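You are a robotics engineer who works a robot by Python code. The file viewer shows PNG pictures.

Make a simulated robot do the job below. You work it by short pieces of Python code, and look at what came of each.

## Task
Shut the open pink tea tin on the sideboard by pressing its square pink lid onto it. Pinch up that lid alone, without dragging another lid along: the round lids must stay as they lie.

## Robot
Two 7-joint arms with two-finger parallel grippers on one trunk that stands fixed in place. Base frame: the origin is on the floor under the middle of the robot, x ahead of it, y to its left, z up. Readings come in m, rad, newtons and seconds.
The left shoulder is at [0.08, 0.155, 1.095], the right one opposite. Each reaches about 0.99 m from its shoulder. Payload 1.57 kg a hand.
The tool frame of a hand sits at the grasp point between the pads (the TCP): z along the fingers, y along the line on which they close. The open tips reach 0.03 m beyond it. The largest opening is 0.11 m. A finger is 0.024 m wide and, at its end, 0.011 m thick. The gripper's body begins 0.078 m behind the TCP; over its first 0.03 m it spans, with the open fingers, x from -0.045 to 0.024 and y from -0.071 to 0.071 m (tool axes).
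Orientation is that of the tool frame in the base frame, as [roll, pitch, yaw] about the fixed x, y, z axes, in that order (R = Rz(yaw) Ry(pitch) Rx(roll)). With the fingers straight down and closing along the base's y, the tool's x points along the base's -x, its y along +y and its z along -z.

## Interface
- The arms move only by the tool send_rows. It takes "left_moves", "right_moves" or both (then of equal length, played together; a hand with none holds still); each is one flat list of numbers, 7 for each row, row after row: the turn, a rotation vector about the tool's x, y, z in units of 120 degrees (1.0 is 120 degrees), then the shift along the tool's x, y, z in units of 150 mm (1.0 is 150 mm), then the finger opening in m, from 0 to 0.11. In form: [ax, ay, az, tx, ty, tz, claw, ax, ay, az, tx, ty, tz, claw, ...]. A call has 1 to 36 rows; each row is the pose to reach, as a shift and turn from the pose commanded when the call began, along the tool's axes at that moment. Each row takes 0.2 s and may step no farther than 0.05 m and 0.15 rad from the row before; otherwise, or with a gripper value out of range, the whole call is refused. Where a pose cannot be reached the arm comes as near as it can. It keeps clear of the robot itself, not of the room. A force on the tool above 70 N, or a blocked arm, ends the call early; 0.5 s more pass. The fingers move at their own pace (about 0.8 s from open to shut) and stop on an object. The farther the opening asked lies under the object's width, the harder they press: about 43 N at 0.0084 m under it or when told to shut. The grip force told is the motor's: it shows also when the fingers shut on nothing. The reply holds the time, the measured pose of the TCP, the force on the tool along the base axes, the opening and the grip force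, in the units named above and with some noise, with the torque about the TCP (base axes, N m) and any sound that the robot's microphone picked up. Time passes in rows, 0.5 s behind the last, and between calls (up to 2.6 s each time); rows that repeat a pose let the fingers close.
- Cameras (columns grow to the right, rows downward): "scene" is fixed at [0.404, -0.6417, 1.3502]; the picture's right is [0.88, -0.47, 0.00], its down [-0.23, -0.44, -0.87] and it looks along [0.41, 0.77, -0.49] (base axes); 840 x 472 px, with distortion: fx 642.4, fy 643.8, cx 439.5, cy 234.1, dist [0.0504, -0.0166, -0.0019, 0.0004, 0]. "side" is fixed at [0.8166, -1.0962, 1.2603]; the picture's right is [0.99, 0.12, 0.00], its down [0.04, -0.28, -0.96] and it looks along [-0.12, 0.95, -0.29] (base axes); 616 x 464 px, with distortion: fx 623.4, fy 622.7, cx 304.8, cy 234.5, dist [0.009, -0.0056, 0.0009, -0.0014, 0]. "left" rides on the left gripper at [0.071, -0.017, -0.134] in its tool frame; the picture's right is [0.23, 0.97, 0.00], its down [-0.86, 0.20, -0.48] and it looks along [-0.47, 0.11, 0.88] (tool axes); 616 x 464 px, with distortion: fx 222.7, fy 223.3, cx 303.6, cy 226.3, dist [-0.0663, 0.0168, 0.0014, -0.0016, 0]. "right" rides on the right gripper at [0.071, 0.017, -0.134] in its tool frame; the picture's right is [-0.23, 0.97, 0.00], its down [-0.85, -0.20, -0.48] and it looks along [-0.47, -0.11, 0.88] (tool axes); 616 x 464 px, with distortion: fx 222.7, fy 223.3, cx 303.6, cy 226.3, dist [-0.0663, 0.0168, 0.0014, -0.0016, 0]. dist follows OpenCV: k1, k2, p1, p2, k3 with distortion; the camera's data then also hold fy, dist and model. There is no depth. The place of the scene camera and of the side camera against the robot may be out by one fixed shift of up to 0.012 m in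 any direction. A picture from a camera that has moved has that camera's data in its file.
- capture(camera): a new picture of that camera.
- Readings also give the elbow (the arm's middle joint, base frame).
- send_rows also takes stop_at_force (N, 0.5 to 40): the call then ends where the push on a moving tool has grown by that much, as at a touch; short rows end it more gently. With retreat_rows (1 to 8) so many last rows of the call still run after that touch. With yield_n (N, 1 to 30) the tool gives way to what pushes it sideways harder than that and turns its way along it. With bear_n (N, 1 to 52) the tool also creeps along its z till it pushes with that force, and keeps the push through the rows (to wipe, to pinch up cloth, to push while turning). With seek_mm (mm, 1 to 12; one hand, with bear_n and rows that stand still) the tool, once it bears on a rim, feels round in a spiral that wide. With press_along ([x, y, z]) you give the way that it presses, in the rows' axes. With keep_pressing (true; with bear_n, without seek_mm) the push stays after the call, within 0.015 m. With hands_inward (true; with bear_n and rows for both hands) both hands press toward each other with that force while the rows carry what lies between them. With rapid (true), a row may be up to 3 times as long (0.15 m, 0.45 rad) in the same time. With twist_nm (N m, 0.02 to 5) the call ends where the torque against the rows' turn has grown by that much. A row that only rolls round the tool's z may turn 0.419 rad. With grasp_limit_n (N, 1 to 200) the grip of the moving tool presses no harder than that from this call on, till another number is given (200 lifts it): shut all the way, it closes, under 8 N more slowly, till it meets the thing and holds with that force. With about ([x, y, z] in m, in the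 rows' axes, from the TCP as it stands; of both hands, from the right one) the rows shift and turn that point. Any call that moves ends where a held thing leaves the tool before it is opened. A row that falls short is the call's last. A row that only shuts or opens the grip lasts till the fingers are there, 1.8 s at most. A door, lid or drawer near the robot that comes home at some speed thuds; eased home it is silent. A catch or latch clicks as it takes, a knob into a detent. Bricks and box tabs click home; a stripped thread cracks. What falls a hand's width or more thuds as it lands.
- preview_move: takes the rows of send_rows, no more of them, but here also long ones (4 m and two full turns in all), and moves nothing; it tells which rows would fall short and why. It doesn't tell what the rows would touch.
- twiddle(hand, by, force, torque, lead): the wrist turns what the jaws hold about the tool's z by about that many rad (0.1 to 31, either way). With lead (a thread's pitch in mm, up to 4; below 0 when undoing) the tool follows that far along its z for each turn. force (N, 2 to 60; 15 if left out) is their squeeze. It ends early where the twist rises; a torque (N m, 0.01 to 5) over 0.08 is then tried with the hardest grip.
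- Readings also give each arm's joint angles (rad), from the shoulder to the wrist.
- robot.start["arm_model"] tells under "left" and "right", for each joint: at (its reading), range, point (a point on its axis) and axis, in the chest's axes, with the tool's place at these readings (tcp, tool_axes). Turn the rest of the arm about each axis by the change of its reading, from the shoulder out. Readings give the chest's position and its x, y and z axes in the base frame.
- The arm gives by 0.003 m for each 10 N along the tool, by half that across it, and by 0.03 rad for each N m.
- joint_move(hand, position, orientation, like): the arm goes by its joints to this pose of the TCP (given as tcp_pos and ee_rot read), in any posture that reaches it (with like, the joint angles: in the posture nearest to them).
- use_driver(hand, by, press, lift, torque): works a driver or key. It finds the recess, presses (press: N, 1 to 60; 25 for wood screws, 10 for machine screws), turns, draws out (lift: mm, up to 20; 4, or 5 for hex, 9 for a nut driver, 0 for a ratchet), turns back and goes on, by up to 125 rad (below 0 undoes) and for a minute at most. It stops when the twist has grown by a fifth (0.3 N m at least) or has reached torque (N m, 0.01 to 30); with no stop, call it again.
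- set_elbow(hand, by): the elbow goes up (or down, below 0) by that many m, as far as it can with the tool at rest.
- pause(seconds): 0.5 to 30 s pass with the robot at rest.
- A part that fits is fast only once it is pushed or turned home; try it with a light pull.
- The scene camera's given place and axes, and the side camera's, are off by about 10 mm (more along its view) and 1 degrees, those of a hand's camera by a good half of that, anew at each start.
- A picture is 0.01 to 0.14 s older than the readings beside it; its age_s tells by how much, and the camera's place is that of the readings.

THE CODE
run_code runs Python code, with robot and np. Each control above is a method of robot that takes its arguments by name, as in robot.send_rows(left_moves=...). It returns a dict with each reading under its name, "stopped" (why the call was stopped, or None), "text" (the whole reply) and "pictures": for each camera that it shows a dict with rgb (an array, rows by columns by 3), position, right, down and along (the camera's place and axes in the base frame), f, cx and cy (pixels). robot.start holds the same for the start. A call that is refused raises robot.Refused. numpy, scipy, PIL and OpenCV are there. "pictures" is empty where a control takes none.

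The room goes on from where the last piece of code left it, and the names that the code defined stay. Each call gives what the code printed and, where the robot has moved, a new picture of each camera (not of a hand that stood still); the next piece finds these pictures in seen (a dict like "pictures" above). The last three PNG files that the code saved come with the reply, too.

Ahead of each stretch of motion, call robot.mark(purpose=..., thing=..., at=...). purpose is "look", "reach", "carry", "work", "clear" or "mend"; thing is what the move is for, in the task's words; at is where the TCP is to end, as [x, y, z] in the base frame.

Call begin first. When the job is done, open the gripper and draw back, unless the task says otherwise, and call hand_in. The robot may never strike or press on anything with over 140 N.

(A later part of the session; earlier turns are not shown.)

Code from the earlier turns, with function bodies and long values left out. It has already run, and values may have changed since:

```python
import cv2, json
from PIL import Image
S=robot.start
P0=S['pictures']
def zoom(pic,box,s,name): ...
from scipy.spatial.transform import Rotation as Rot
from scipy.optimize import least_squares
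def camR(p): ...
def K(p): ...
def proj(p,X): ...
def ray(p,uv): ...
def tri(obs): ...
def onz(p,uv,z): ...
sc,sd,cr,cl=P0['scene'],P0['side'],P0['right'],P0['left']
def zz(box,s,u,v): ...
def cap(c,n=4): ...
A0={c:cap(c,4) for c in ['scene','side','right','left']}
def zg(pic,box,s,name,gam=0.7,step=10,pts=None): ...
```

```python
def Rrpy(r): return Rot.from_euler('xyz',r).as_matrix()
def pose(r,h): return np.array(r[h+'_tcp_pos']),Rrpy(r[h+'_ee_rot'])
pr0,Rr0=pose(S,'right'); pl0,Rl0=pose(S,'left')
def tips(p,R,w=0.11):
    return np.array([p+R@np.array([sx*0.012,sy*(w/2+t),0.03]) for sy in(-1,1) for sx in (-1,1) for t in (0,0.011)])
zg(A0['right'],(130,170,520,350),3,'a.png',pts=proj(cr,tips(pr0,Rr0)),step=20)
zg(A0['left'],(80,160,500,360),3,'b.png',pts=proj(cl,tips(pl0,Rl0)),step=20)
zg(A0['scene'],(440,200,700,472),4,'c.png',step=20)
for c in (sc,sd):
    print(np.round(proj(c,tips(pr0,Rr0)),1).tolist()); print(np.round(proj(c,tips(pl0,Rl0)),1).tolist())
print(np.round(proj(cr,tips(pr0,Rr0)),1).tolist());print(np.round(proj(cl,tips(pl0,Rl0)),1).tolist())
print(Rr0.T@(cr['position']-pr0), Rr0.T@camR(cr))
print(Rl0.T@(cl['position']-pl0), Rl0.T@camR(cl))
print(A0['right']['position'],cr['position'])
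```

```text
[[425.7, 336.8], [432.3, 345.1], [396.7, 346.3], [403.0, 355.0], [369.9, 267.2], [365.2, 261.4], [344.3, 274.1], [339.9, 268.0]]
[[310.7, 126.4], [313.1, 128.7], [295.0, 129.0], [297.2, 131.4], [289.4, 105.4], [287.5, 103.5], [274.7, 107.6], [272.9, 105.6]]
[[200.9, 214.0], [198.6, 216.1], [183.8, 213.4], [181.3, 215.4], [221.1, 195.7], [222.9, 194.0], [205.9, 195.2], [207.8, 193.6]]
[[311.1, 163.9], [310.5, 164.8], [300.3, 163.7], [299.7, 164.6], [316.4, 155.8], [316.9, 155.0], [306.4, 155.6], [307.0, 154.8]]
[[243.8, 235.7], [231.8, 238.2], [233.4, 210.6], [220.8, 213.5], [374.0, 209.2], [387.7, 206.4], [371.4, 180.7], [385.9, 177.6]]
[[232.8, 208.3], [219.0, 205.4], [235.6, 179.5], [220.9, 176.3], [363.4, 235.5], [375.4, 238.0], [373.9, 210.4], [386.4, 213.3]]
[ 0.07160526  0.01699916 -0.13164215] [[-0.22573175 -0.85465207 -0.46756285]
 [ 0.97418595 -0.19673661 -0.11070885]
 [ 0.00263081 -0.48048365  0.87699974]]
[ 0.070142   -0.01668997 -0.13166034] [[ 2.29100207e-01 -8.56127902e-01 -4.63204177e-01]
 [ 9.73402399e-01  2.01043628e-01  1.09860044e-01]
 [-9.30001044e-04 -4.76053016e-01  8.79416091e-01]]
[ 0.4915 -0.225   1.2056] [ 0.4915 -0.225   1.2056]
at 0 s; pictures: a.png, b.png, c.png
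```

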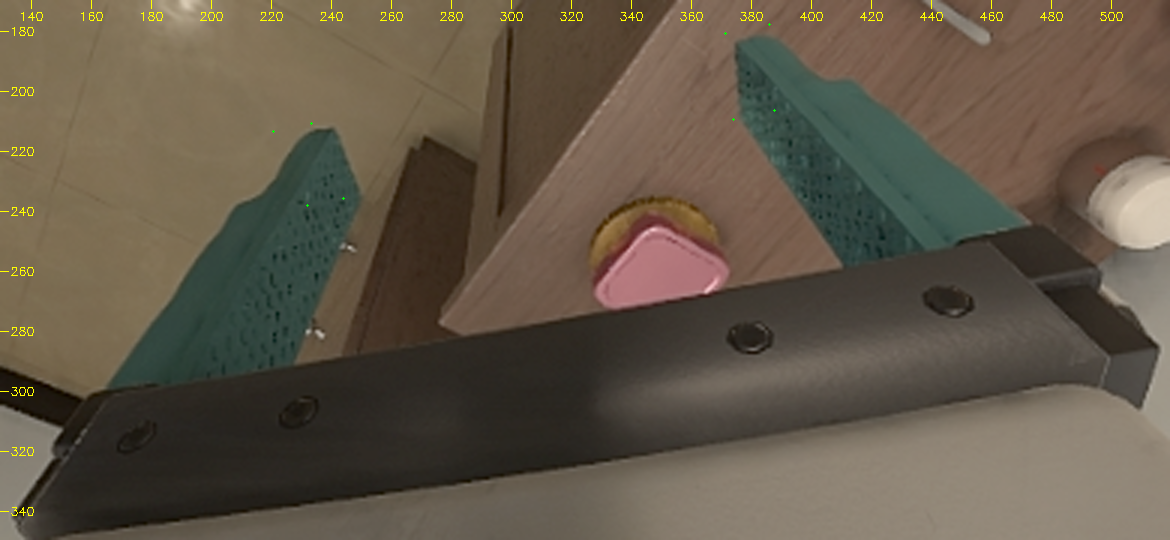

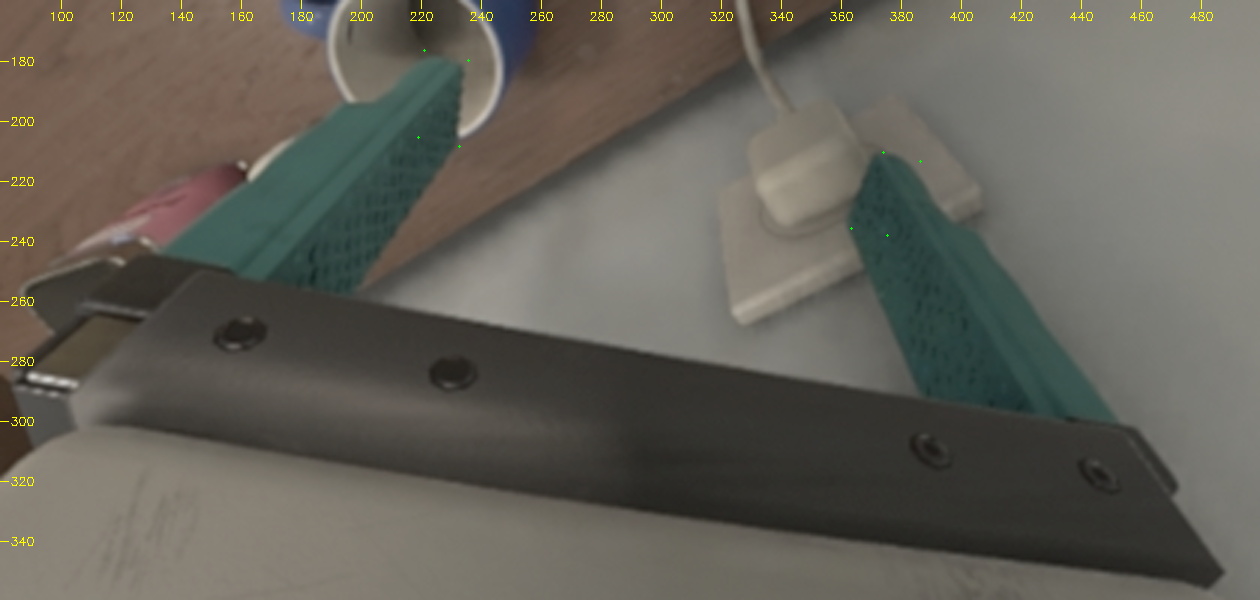

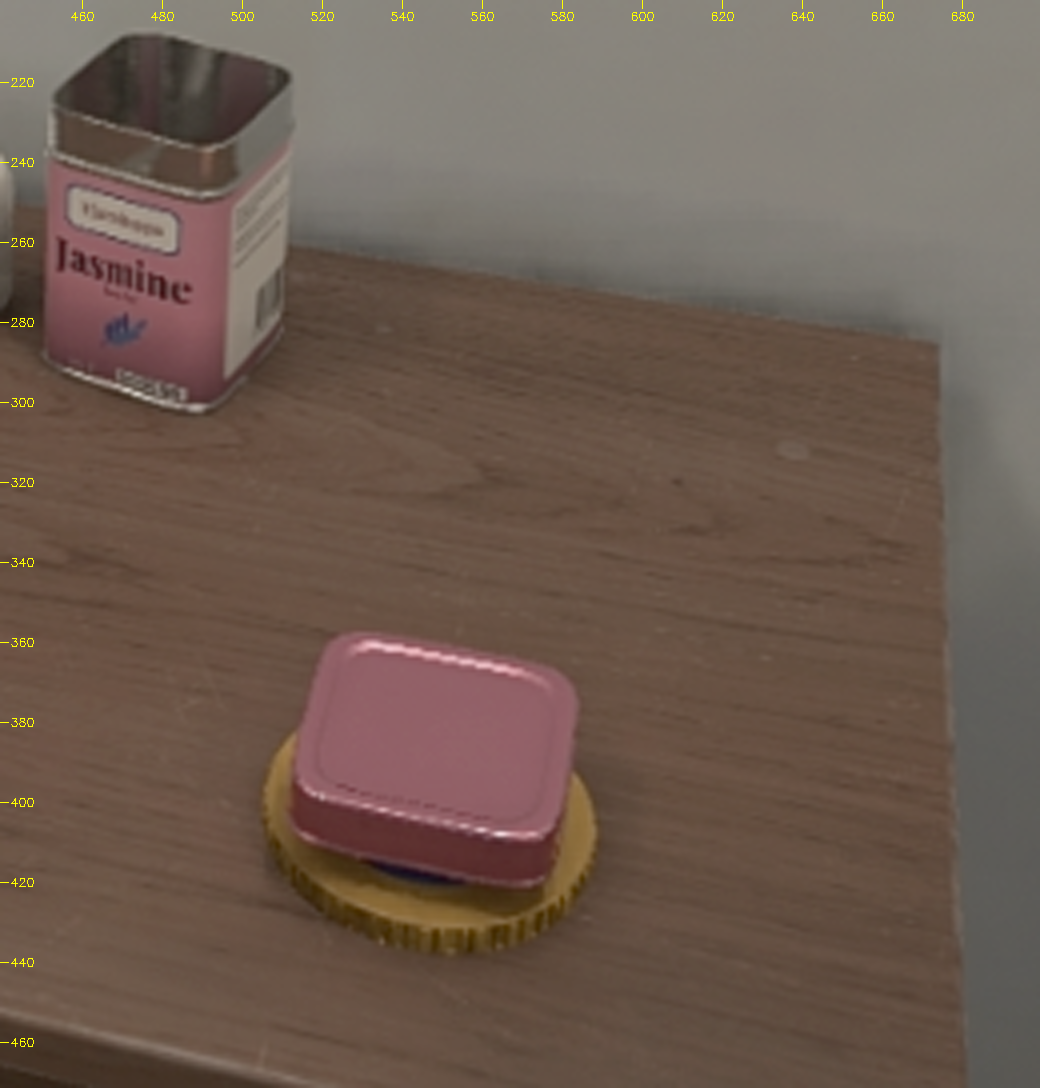

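```python
sa=lambda u,v:('scene',zz((200,255),6,u,v)); sb=lambda u,v:('side',zz((160,140),7,u,v)); s3=lambda u,v:('scene',zz((80,90),5,u,v))
ra=lambda u,v:('right',zz((308,0),4,u,v)); la=lambda u,v:('left',zz((0,0),4,u,v)); s4=lambda u,v:('side',zz((150,190),3,u,v))
F={
'spoon':[sa(1058,422),sb(1001,1038),ra(608,735),la(552,551)],
'bagA':[sa(322,545),sb(447,934),ra(712,340),la(545,58)],
'bagB':[sa(503,582),sb(528,976),ra(630,440),la(462,143)],
'Brf':[sa(637,531),sb(638,986),ra(634,521),la(496,256)],
'Brn':[sa(548,670),ra(556,458),la(372,124)],
'Aln':[sa(182,601),sb(338,942),ra(712,258)],
'Afl':[sa(295,474),ra(785,335),la(648,92)],
'knob':[s3(226,364),sb(461,227)],
'b1':[s3(548,1000),sb(333,662)],'b2':[s3(120,921),sb(131,573)],'b3':[s3(652,906),sb(466,634)],'b4':[s3(240,832),sb(258,545)],
'l1':[s3(173,1049),sb(127,679)],'l2':[s3(271,1069),sb(172,701)],'l3':[s3(373,1088),sb(219,726)],'l4':[s3(475,1108),sb(268,751)],
'T_b5':[s3(546,1247),sb(279,882),ra(920,82)],'T_b6':[s3(700,1097),sb(481,835),ra(1022,213),la(930,82)],
'T_c1':[('right',(276.5,277.5)),s4(678,668)],'T_c2':[('scene',zz((440,200),4,940,344)),s4(1212,418)],
'mug':[la(875,715),sb(1097,560)],
'lid':[('scene',zz((490,340),8,475,352)),('side',zz((310,215),7,328,778))],
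'tin':[('scene',zz((420,195),8,505,220)),('side',zz((310,215),7,620,140))],
'leaf':[('scene',zz((420,195),8,402,703)),('side',zz((310,215),7,492,450))],
}
def tp(p,R,x,y,z=0.03): return p+R@np.array([x,y,z])
w=0.055;t=0.010;hw=0.0115
KN=[(tp(pr0,Rr0,hw,-w-t),sa(1168,669)),(tp(pr0,Rr0,-hw,-w-t),sa(1332,618)),(tp(pr0,Rr0,hw,w),sa(806,177)),(tp(pr0,Rr0,-hw,w),sa(958,133)),
(tp(pr0,Rr0,hw,-w-t),sb(120,489)),(tp(pr0,Rr0,-hw,-w-t),sb(246,492)),(tp(pr0,Rr0,hw,w),sb(299,351)),(tp(pr0,Rr0,-hw,w),sb(405,354)),
(tp(pl0,Rl0,hw,-w-t),sb(965,152)),(tp(pl0,Rl0,-hw,-w-t),sb(1042,154)),(tp(pl0,Rl0,-hw,w),sb(1086,90)),
(tp(pl0,Rl0,hw,-w-t),s3(1034,245)),(tp(pl0,Rl0,-hw,-w-t),s3(1117,236)),(tp(pl0,Rl0,hw,w),s3(925,125)),(tp(pl0,Rl0,-hw,w),s3(1000,116)),
(tp(pr0,Rr0,hw,-w),('right',(240.5,212))),(tp(pr0,Rr0,-hw,-w),('right',(250,236))),(tp(pr0,Rr0,hw,w),('right',(374.5,184))),(tp(pr0,Rr0,-hw,w),('right',(376.5,209))),
(tp(pl0,Rl0,hw,-w),('left',(234,182))),(tp(pl0,Rl0,-hw,-w),('left',(232.5,207))),(tp(pl0,Rl0,hw,w),('left',(372,210.5))),(tp(pl0,Rl0,-hw,w),('left',(362.5,234))),
]
CN=['scene','side','right','left']
def adj(p,d):
    q=dict(p);R=camR(p); q['position']=p['position']+R@d[:3]; R2=R@Rot.from_rotvec(d[3:6]).as_matrix()
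    q['right'],q['down'],q['along']=R2.T; return q
names=list(F)
X0=np.array([tri([(P0[c],uv) for c,uv in F[n]])[0] for n in names])
def res(x):
    C={c:adj(P0[c],x[6*i:6*i+6]) for i,c in enumerate(CN)}
    X=x[25:].reshape(-1,3); r=[]
    for n,Xi in zip(names,X):
        for c,uv in F[n]: r+=list((proj(C[c],Xi)[0]-uv)/0.5)
        if n.startswith('T_'): r.append((Xi[2]-x[24])/0.0015)
    for Xi,(c,uv) in KN: r+=list((proj(C[c],Xi)[0]-uv)/1.0)
    for i,c in enumerate(CN):
        s=1 if i<2 else .55
        r+=list(x[6*i:6*i+3]/(0.008*s))+list(x[6*i+3:6*i+6]/(0.012*s))
    return np.array(r)
o=least_squares(res,np.r_[np.zeros(24),0.8,X0.ravel()],loss='soft_l1',x_scale=0.01)
D0={c:o.x[6*i:6*i+6] for i,c in enumerate(CN)}
C0={c:adj(A0[c],D0[c]) for c in CN}
np.set_printoptions(precision=4,suppress=True,linewidth=150)
print(o.cost,o.x[24]);print(D0)
for n,Xi in zip(names,o.x[25:].reshape(-1,3)): print(n,Xi,[np.round(proj(C0[c],Xi)[0]-uv,1) for c,uv in F[n]])
for Xi,(c,uv) in KN: print(c,np.round(proj(C0[c],Xi)[0]-uv,1))
```

```text
26.92727261563121 0.804447442994465
{'scene': array([ 0.001 , -0.0018,  0.01  ,  0.0109,  0.0119,  0.0009]), 'side': array([-0.0025,  0.0041,  0.0166, -0.0014,  0.0064, -0.0125]), 'right': array([-0.0051, -0.0002, -0.0062,  0.001 ,  0.0056,  0.0002]), 'left': array([ 0.0036,  0.0009, -0.0023,  0.0022, -0.0138,  0.0014])}
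spoon [0.6777 0.0402 0.8052] [array([0. , 0.3]), array([-0.1, -0.7]), array([-0. , -0.2]), array([0. , 0.4])]
bagA [0.5157 0.0622 0.8159] [array([0.2, 0. ]), array([0. , 0.5]), array([0.4, 1.2]), array([ 0.1, -1.4])]
bagB [0.5456 0.0317 0.8163] [array([-0.4, -0.1]), array([-0.4,  0.6]), array([0.2, 0.8]), array([-0.1,  0.1])]
Brf [0.5767 0.0369 0.8144] [array([-0.3,  0. ]), array([ 0.2, -0. ]), array([-0.1, -0.5]), array([-0.2,  0.6])]
Brn [0.5462 0.0018 0.8144] [array([-0.2, -0. ]), array([-0.1,  0.5]), array([ 0.1, -0.1])]
Aln [0.4853 0.0584 0.8149] [array([0.2, 0.3]), array([ 0.2, -0.3]), array([ 0. , -0.3])]
Afl [0.5182 0.0929 0.8132] [array([1. , 0.1]), array([0.1, 0. ]), array([ 0.2, -0.5])]
knob [0.4286 0.444  0.9459] [array([-0. ,  0.1]), array([ 0.1, -0.1])]
b1 [0.4605 0.1465 0.8703] [array([ 0. , -0.1]), array([-0.1,  0.1])]
b2 [0.3661 0.2458 0.8671] [array([-0. ,  0.1]), array([ 0.1, -0.2])]
b3 [0.4935 0.1794 0.8713] [array([ 0., -0.]), array([-0. ,  0.1])]
b4 [0.3996 0.2766 0.8699] [array([-0. ,  0.1]), array([ 0.1, -0.1])]
l1 [0.3709 0.2218 0.8381] [array([-0.,  0.]), array([ 0., -0.])]
l2 [0.393  0.1983 0.8387] [array([ 0. , -0.1]), array([-0.1,  0.1])]
l3 [0.4155 0.1753 0.8391] [array([-0.,  0.]), array([ 0., -0.])]
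l4 [0.4378 0.1527 0.8392] [array([-0.,  0.]), array([ 0., -0.])]
T_b5 [0.4463 0.1322 0.8043] [array([ 0.1, -0.2]), array([0.2, 0. ]), array([-0.2, -0.4])]
T_b6 [0.4962 0.1812 0.8053] [array([-0.2, -0.1]), array([-0.1,  0.1]), array([-0.1, -0.1]), array([-0. ,  0.2])]
T_c1 [ 0.8243 -0.3717  0.8025] [array([-0.1,  0.1]), array([-0. , -0.1])]
T_c2 [ 1.1179 -0.0821  0.8052] [array([-0.2,  0.2]), array([ 0.2, -0.1])]
mug [0.6848 0.2066 0.8965] [array([-0. ,  0.2]), array([-0.4,  0.1])]
lid [ 0.7907 -0.1989  0.8415] [array([ 0.1, -0.2]), array([-0.1,  0.2])]
tin [0.8558 0.0543 0.9163] [array([ 0. , -0.1]), array([-0.1,  0.2])]
leaf [0.8258 0.0358 0.8328] [array([ 0., -0.]), array([-0.,  0.])]
scene [-1.   0.5]
scene [ 0.5 -0.9]
scene [ 0.2 -0.1]
scene [-0.   0.4]
side [ 0.7 -0.1]
side [-0.4  0.2]
side [ 0.2 -0.1]
side [-0.   0.1]
side [ 0.5 -0.5]
side [ 0.  -0.5]
side [-0.3 -0. ]
scene [ 0.8 -0.3]
scene [-0.3 -1. ]
scene [ 0.2 -0.1]
scene [-0.5 -0.4]
right [0.3 0.1]
right [ 0.  -0.6]
right [-0.4 -0.5]
right [-0.2  0.7]
left [ 1.  -1.6]
left [0.1 0.5]
left [-0.4 -0.2]
left [-0.6  0.3]
at 0 s; pictures: none, as the robot has not moved
```

```python
def rsq(cx,cy,z,yaw,a,r,n=12,m=10,b=None):
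    b=a if b is None else b
    pts=[]
    for k,(sx,sy) in enumerate([(1,1),(-1,1),(-1,-1),(1,-1)]):
        c=np.array([sx*(a/2-r),sy*(b/2-r)])
        arc=[c+r*np.array([np.cos(t),np.sin(t)]) for t in np.linspace(k*np.pi/2,(k+1)*np.pi/2,n)]
        pts.append(arc)
    out=[]
    for k in range(4):
        out+=pts[k]; p,q=pts[k][-1],pts[(k+1)%4][0]
        out+=[p+(q-p)*s for s in np.linspace(0,1,m+2)[1:-1]]
    out=np.array(out); c,s=np.cos(yaw),np.sin(yaw)
    return np.c_[cx+c*out[:,0]-s*out[:,1],cy+s*out[:,0]+c*out[:,1],np.full(len(out),z)]
def dpoly(poly,uv):
    uv=np.atleast_2d(uv); a=poly; b=np.roll(poly,-1,0); ab=b-a
    t=np.clip(((uv[:,None]-a)*ab).sum(2)/((ab*ab).sum(1)+1e-12),0,1)
    dv=uv[:,None]-(a+t[...,None]*ab); d=np.linalg.norm(dv,axis=2); i=d.argmin(1); k=np.arange(len(uv))
    return d[k,i]*np.sign(ab[i,0]*dv[k,i,1]-ab[i,1]*dv[k,i,0])
Z=lambda box,s,L:np.array([zz(box,s,*p) for p in L])
lid_top={'scene':Z((490,340),8,[(330,143),(450,161),(600,192),(700,216),(752,270),(747,370),(727,490),(690,553),(600,555),(400,514),(250,482),(193,430),(213,310),(243,200),(280,155)]),
'side':Z((310,215),7,[(335,683),(250,705),(160,735),(110,770),(160,808),(250,853),(320,873),(420,848),(500,820),(545,790),(490,752),(400,707)])}
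lid_bot={'scene':Z((490,340),8,[(215,560),(330,592),(500,628),(620,654),(680,646)]),'side':Z((310,215),7,[(130,855),(200,896),(315,943),(420,915),(500,886),(540,862)])}
tin_top={'scene':Z((420,195),8,[(450,107),(560,129),(680,159),(742,195),(700,243),(650,295),(570,335),(450,308),(330,278),(266,245),(320,188),(380,131)]),
'side':Z((310,215),7,[(455,125),(520,109),(600,100),(650,98),(720,123),(787,158),(720,173),(640,181),(575,181),(510,156)])}
tin_sh={'scene':Z((420,195),8,[(280,353),(400,390),(500,419),(570,433),(620,420)]),'side':Z((310,215),7,[(460,203),(520,235),(578,257),(660,250),(750,240)])}
tin_bot={'scene':Z((420,195),8,[(290,783),(400,818),(490,846),(555,858),(650,800),(715,720)]),'side':Z((310,215),7,[(445,515),(510,555),(570,579),(660,573),(750,557)])}
def fl(x):
    cx,cy,z,yaw,a,r,h,ab=x
    return np.concatenate([dpoly(proj(C0[c],rsq(cx,cy,z,yaw,a,r)),lid_top[c]) for c in lid_top]+[dpoly(proj(C0[c],rsq(cx,cy,z-h,yaw,ab,r)),lid_bot[c]) for c in lid_bot]+[[(ab-a)/0.002]])
o=least_squares(fl,[0.79,-0.199,0.8415,0.7,0.072,0.012,0.016,0.072],x_scale=0.01);L0=o.x;print(L0,np.degrees(L0[3]),np.std(o.fun))
def ft(x):
    cx,cy,z,yaw,a,r,h,ab,zb=x
    return np.concatenate([dpoly(proj(C0[c],rsq(cx,cy,z,yaw,a,r)),tin_top[c]) for c in tin_top]+[dpoly(proj(C0[c],rsq(cx,cy,z-h,yaw,ab,r)),tin_sh[c]) for c in tin_top]+[dpoly(proj(C0[c],rsq(cx,cy,zb,yaw,ab,r)),tin_bot[c]) for c in tin_top]+[[(ab-a)/0.002]])
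o=least_squares(ft,[0.8558,0.0543,0.9163,0.5,0.068,0.012,0.016,0.07,0.806],x_scale=0.01);T0=o.x;print(T0,np.degrees(T0[3]),np.std(o.fun))
def lidpts(x): return np.r_[rsq(*x[:6]),rsq(x[0],x[1],x[2]-x[6],x[3],x[7],x[5])]
def tinpts(x): return np.r_[lidpts(x),rsq(x[0],x[1],x[8],x[3],x[7],x[5])]
allp=np.r_[lidpts(L0),tinpts(T0)]
zg(C0['scene'],(430,195,610,450),5,'a.png',pts=proj(C0['scene'],allp))
zg(C0['side'],(310,215,440,375),7,'b.png',pts=proj(C0['side'],allp))
for uv in [(674,286),(560,268),(520,261),(250,219.5),(210,214)]: print(onz(C0['scene'],uv,0.8045))
print('jar',onz(C0['side'],(363,248),0.86),tri([(C0['side'],zz((310,215),7,385,235)),(C0['right'],zz((308,0),4,833,962))]))
```

```text
[ 0.7911 -0.1983  0.8423  0.7894  0.0753  0.0143  0.0168  0.0752] 45.23027222989351 0.4026397461891628
[0.8565 0.0547 0.9166 0.5606 0.0707 0.0128 0.0194 0.0714 0.8066] 32.11721999826953 0.35484323265344153
[ 1.1178 -0.0814  0.8045]
[0.9973 0.0411 0.8045]
[0.9533 0.0888 0.8045]
[0.6037 0.4382 0.8045]
[0.545  0.4935 0.8045]
jar [0.7897 0.1374 0.86  ] (array([0.7933, 0.1268, 0.8637]), [array([ 0.2, -0.2]), array([-0.2, -0.2])])
at 0 s; pictures: a.png, b.png
```

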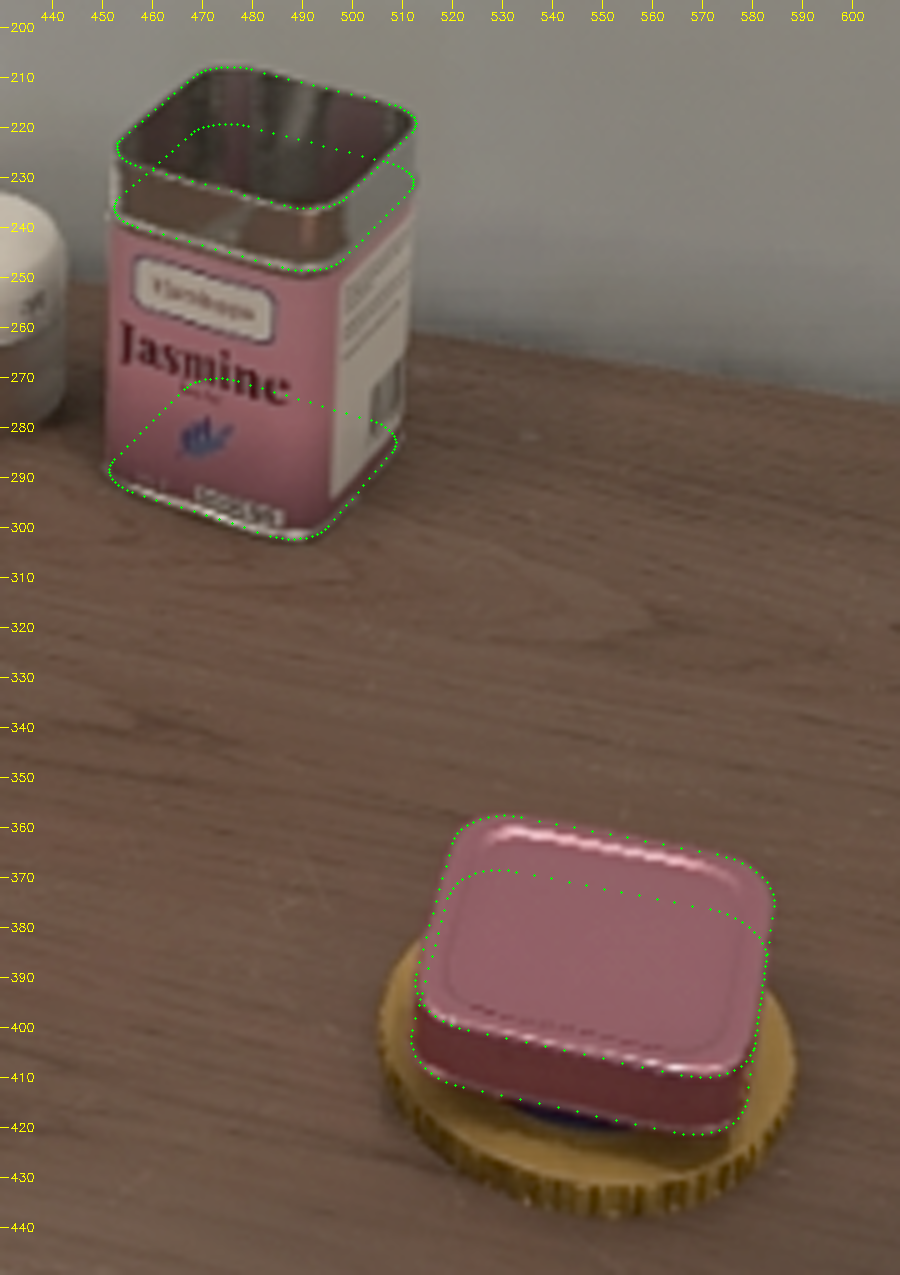

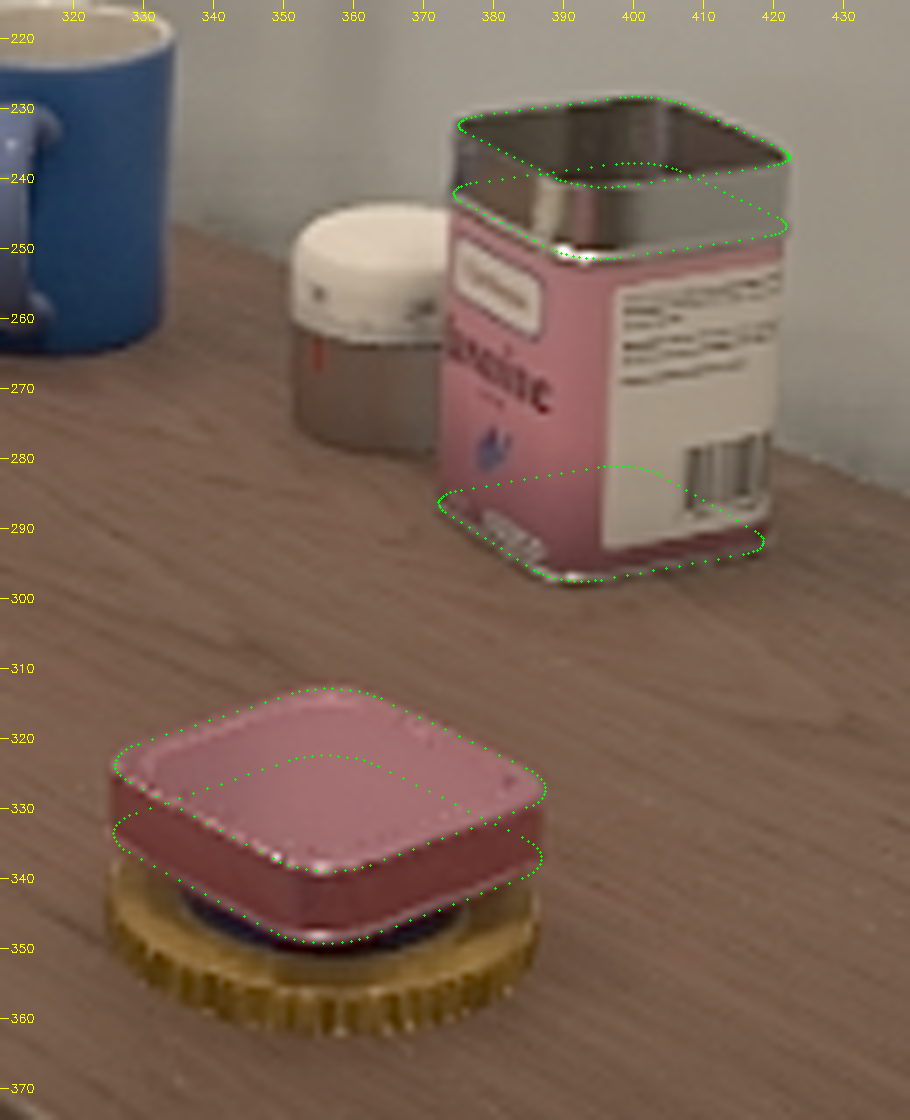

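```python
def Rtool(yaw,th):
    u=np.array([np.cos(yaw),np.sin(yaw),0]);k=np.array([0,0,1.])
    z=np.sin(th)*u-np.cos(th)*k; x=-np.cos(th)*u-np.sin(th)*k
    return np.c_[x,np.cross(z,x),z]
def row(p0,R0,p,R,w):
    return list(Rot.from_matrix(R0.T@R).as_rotvec()/np.radians(120))+list(R0.T@(p-p0)/0.15)+[w]
def grasp_pose(c,ztop,yaw,th,depth=0.0145):
    R=Rtool(yaw,th);u=np.array([np.cos(yaw),np.sin(yaw),0])
    tip=np.array([c[0],c[1],ztop-depth+0.012*np.sin(th)])+0.003*u
    return tip-0.03*R[:,2],R
for thd in (0,18,22,26):
    th=np.radians(thd)
    g,Rg=grasp_pose(L0[:2],L0[2],L0[3],th); t_,Rt=grasp_pose(T0[:2],T0[2]+0.001,T0[3],th)
    rows=row(pr0,Rr0,g-0.06*Rg[:,2],Rg,.1)+row(pr0,Rr0,g,Rg,.1)+row(pr0,Rr0,g+[0,0,.12],Rg,.1)+row(pr0,Rr0,t_+[0,0,.05],Rt,.1)+row(pr0,Rr0,t_,Rt,.1)+row(pr0,Rr0,t_+[0.004,0.002,-.012],Rt,.1)
    r=robot.preview_move(right_moves=[float(v) for v in rows]);print(thd,r['text'])
```

```text
0 right hand would fall short: row 4, 5, 6 (row 4: the arm is stretched; short by 0.173 m and 0.157 rad; no clear posture reaches the last pose from here)
18 every row is in reach
22 every row is in reach
26 every row is in reach
at 0 s; pictures: scene, side
```

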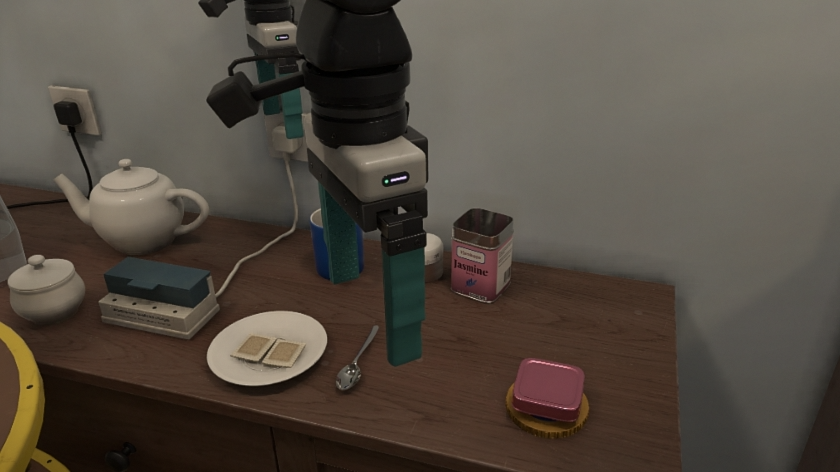

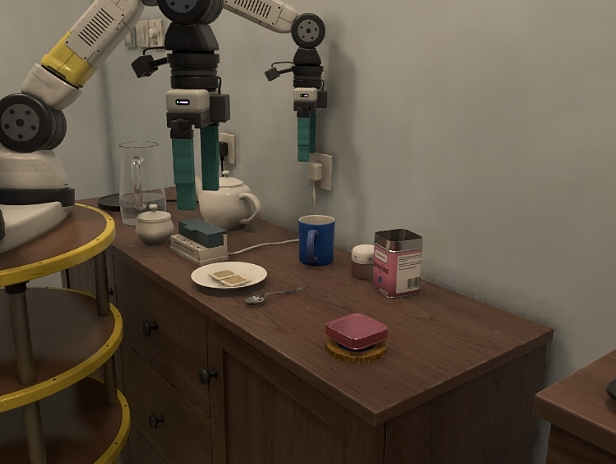

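```python
TH=np.radians(24)
cmd={'p':pr0.copy(),'R':Rr0.copy(),'w':0.11}
LOG=[]
def send(poses,**kw):
    rows=[]
    for p,R,w in poses: rows+=row(cmd['p'],cmd['R'],p,R,w)
    r=robot.send_rows(right_moves=[float(v) for v in rows],**kw)
    cmd['p'],cmd['R'],cmd['w']=np.array(poses[-1][0]),poses[-1][1],poses[-1][2]
    LOG.append(r); show(r); return r
def show(r):
    p,R=pose(r,'right')
    print('stopped',r['stopped'],'| p',p,'err',p-cmd['p'],'rot err',Rot.from_matrix(R@cmd['R'].T).as_rotvec())
    print('\n'.join(l for l in r['text'].split('\n') if not l.startswith(('left','chest'))))
def ease(n):
    s=np.arange(1,n+1)/n; return s*s*(3-2*s)
def bez(P,s):
    P=[np.array(p,float) for p in P]
    while len(P)>1: P=[a+(b-a)*s for a,b in zip(P[:-1],P[1:])]
    return P[0]
def path(p,R,w,n,via=()):
    rv=Rot.from_matrix(cmd['R'].T@R).as_rotvec()
    return [(bez([cmd['p'],*via,p],s),cmd['R']@Rot.from_rotvec(rv*s).as_matrix(),cmd['w']+(w-cmd['w'])*s) for s in ease(n)]
g,Rg=grasp_pose(L0[:2],L0[2],L0[3],TH)
pre=g-0.055*Rg[:,2]
robot.mark(purpose='reach',thing='square pink lid',at=[float(v) for v in g])
r1=send(path(pre,Rg,0.098,13,via=[pre-0.07*Rg[:,2]]))
A1={c:cap(c,4) for c in ['scene','side','right']}
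```

```text
stopped None | p [ 0.7685 -0.2218  0.9123] err [-0.0004 -0.0011  0.002 ] rot err [-0.0052  0.0031  0.0005]
clock: 3.6
right_tcp_pos: [0.7685, -0.2218, 0.9123]
right_ee_rot: [-3.14, 0.413, -2.351]
right_ft_force: [0.1, -0.2, 0.2]
right_torque: [-0.02, -0.01, 0.0]
right_width: 0.0992
right_gripper_force: 0.1
right_joint angles: [0.401, 0.873, 0.339, 1.335, -0.099, 0.702, -0.96]
right_elbow: [0.3821, -0.3037, 1.2982]
right joints allow a turn about the tool's z of: [4.712, -2.618]
at 4 s; pictures: scene, right, side
```

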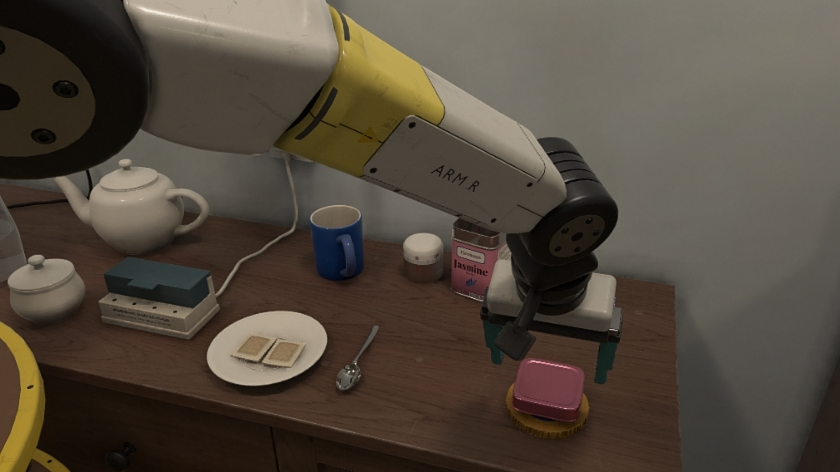

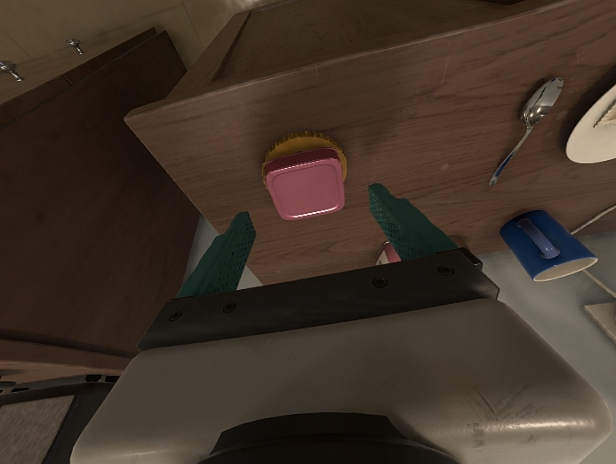

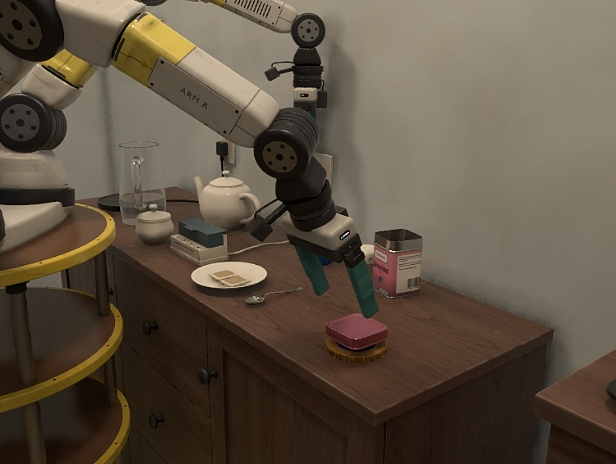

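```python
C1={c:adj(A1[c],D0[c]) for c in A1}
p1,R1=pose(r1,'right')
print(R1.T@(A1['right']['position']-p1),R1.T@camR(A1['right']), r1['pictures'].keys(), A1['right']['position'], seen['right']['position'])
pts=np.r_[lidpts(L0),tips(p1,R1,r1['right_width'])]
zg(C1['right'],(220,115,400,250),7,'a.png',pts=proj(C1['right'],pts))
zg(C1['side'],(290,250,410,375),8,'b.png',pts=proj(C1['side'],pts))
zg(C1['scene'],(475,320,630,445),8,'c.png',pts=proj(C1['scene'],pts))
```

```text
[ 0.0722  0.0182 -0.1329] [[-0.2263 -0.8549 -0.4669]
 [ 0.9741 -0.1979 -0.1096]
 [ 0.0013 -0.4796  0.8775]] dict_keys([]) [ 0.6714 -0.2938  1.005 ] [ 0.6714 -0.2938  1.005 ]
at 4 s; pictures: a.png, b.png, c.png
```

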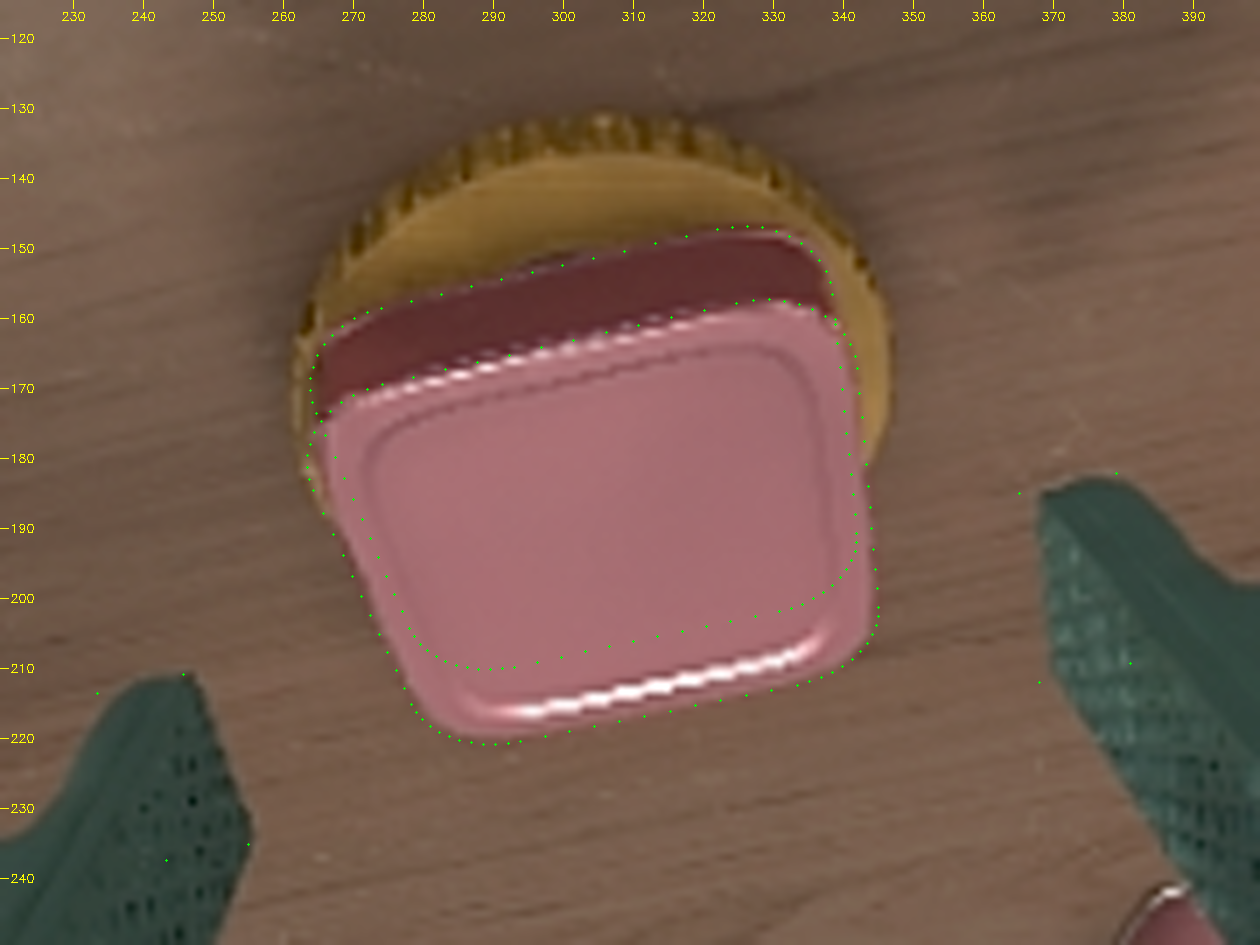

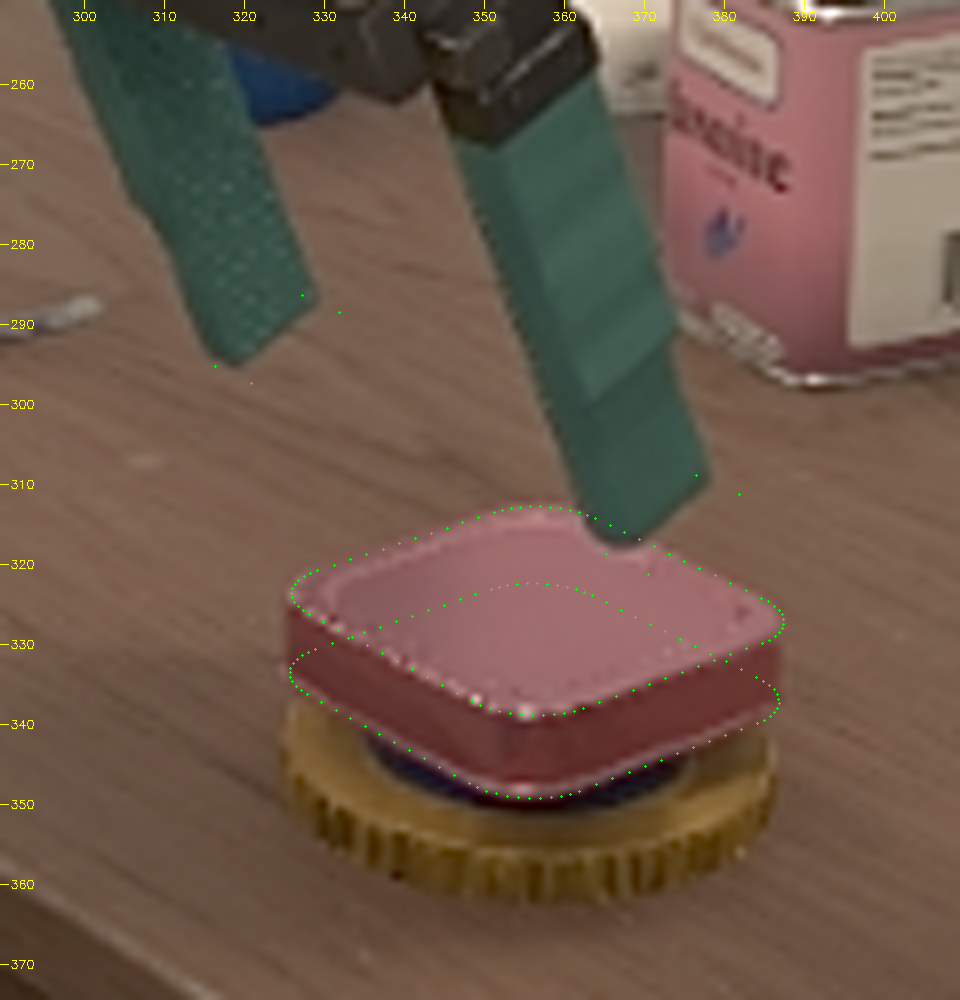

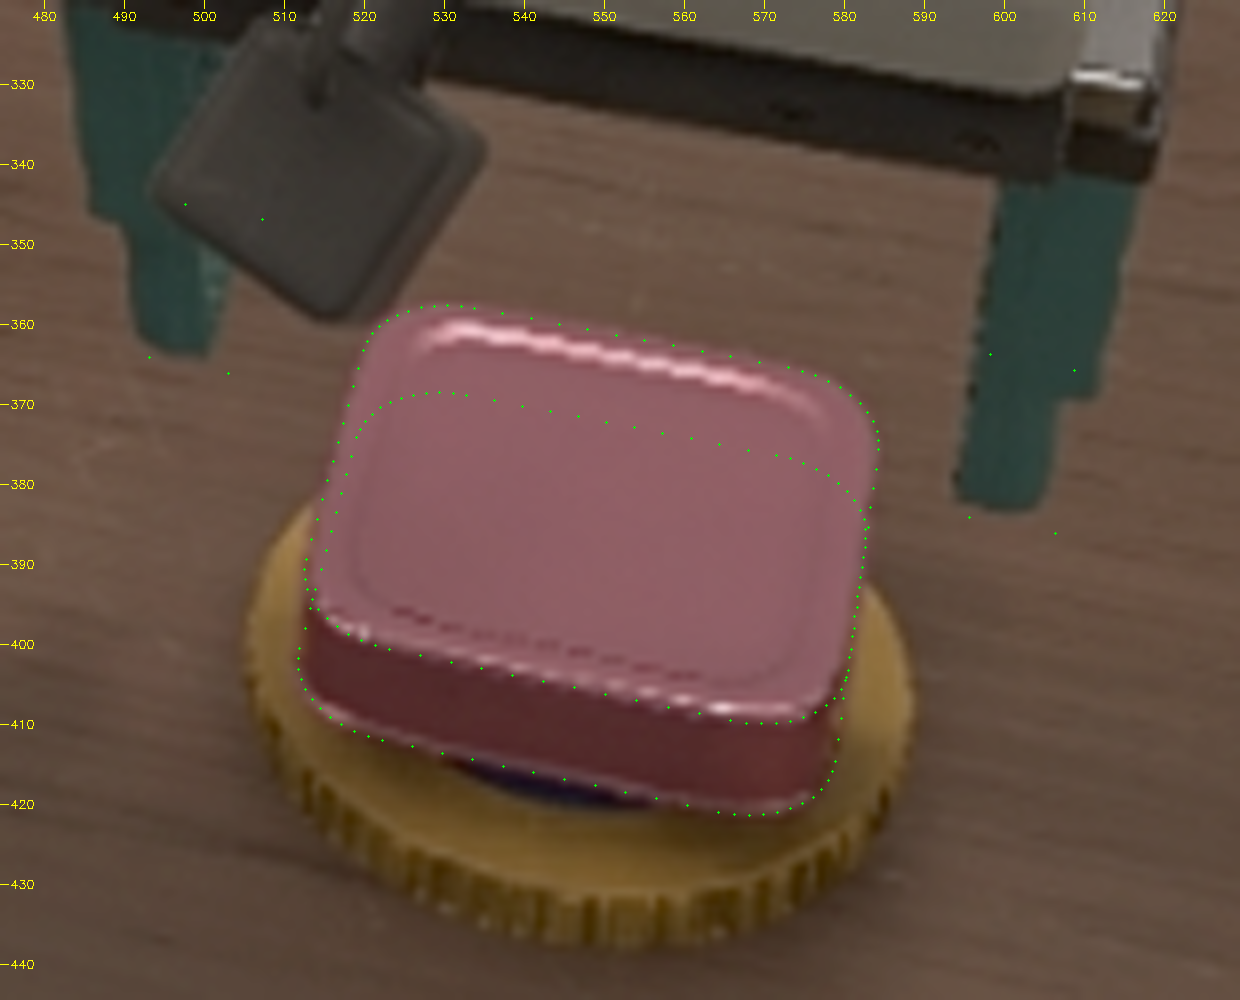

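```python
g2=g-0.0013*Rg[:,1]+0.0035*Rg[:,2]
robot.mark(purpose='reach',thing='square pink lid',at=[float(v) for v in g2])
r2=send(path(g2,Rg,0.088,7))
A2={c:cap(c,4) for c in ['scene','side','right']}
C2={c:adj(A2[c],D0[c]) for c in A2}
p2,R2=pose(r2,'right')
print(R2.T@(A2['right']['position']-p2))
pts=np.r_[lidpts(L0),tips(p2,R2,r2['right_width'])]
zg(C2['right'],(220,150,400,285),7,'a.png',pts=proj(C2['right'],pts))
zg(C2['side'],(300,270,410,375),8,'b.png',pts=proj(C2['side'],pts))
zg(C2['scene'],(475,320,630,445),8,'c.png',pts=proj(C2['scene'],pts))
```

```text
stopped None | p [ 0.7865 -0.2064  0.8576] err [-0.0001 -0.0016  0.0007] rot err [-0.0001 -0.0045  0.0007]
clock: 5.9
right_tcp_pos: [0.7865, -0.2064, 0.8576]
right_ee_rot: [-3.138, 0.422, -2.35]
right_ft_force: [0.3, 0.5, 0.5]
right_torque: [-0.03, -0.02, 0.0]
right_width: 0.0867
right_gripper_force: 0.2
right_joint angles: [0.37, 0.991, 0.325, 1.265, -0.112, 0.648, -0.96]
right_elbow: [0.4083, -0.2984, 1.26]
right joints allow a turn about the tool's z of: [4.538, -2.443]
[ 0.0728  0.016  -0.134 ]
at 6 s; pictures: scene, right, side, a.png, b.png, c.png
```

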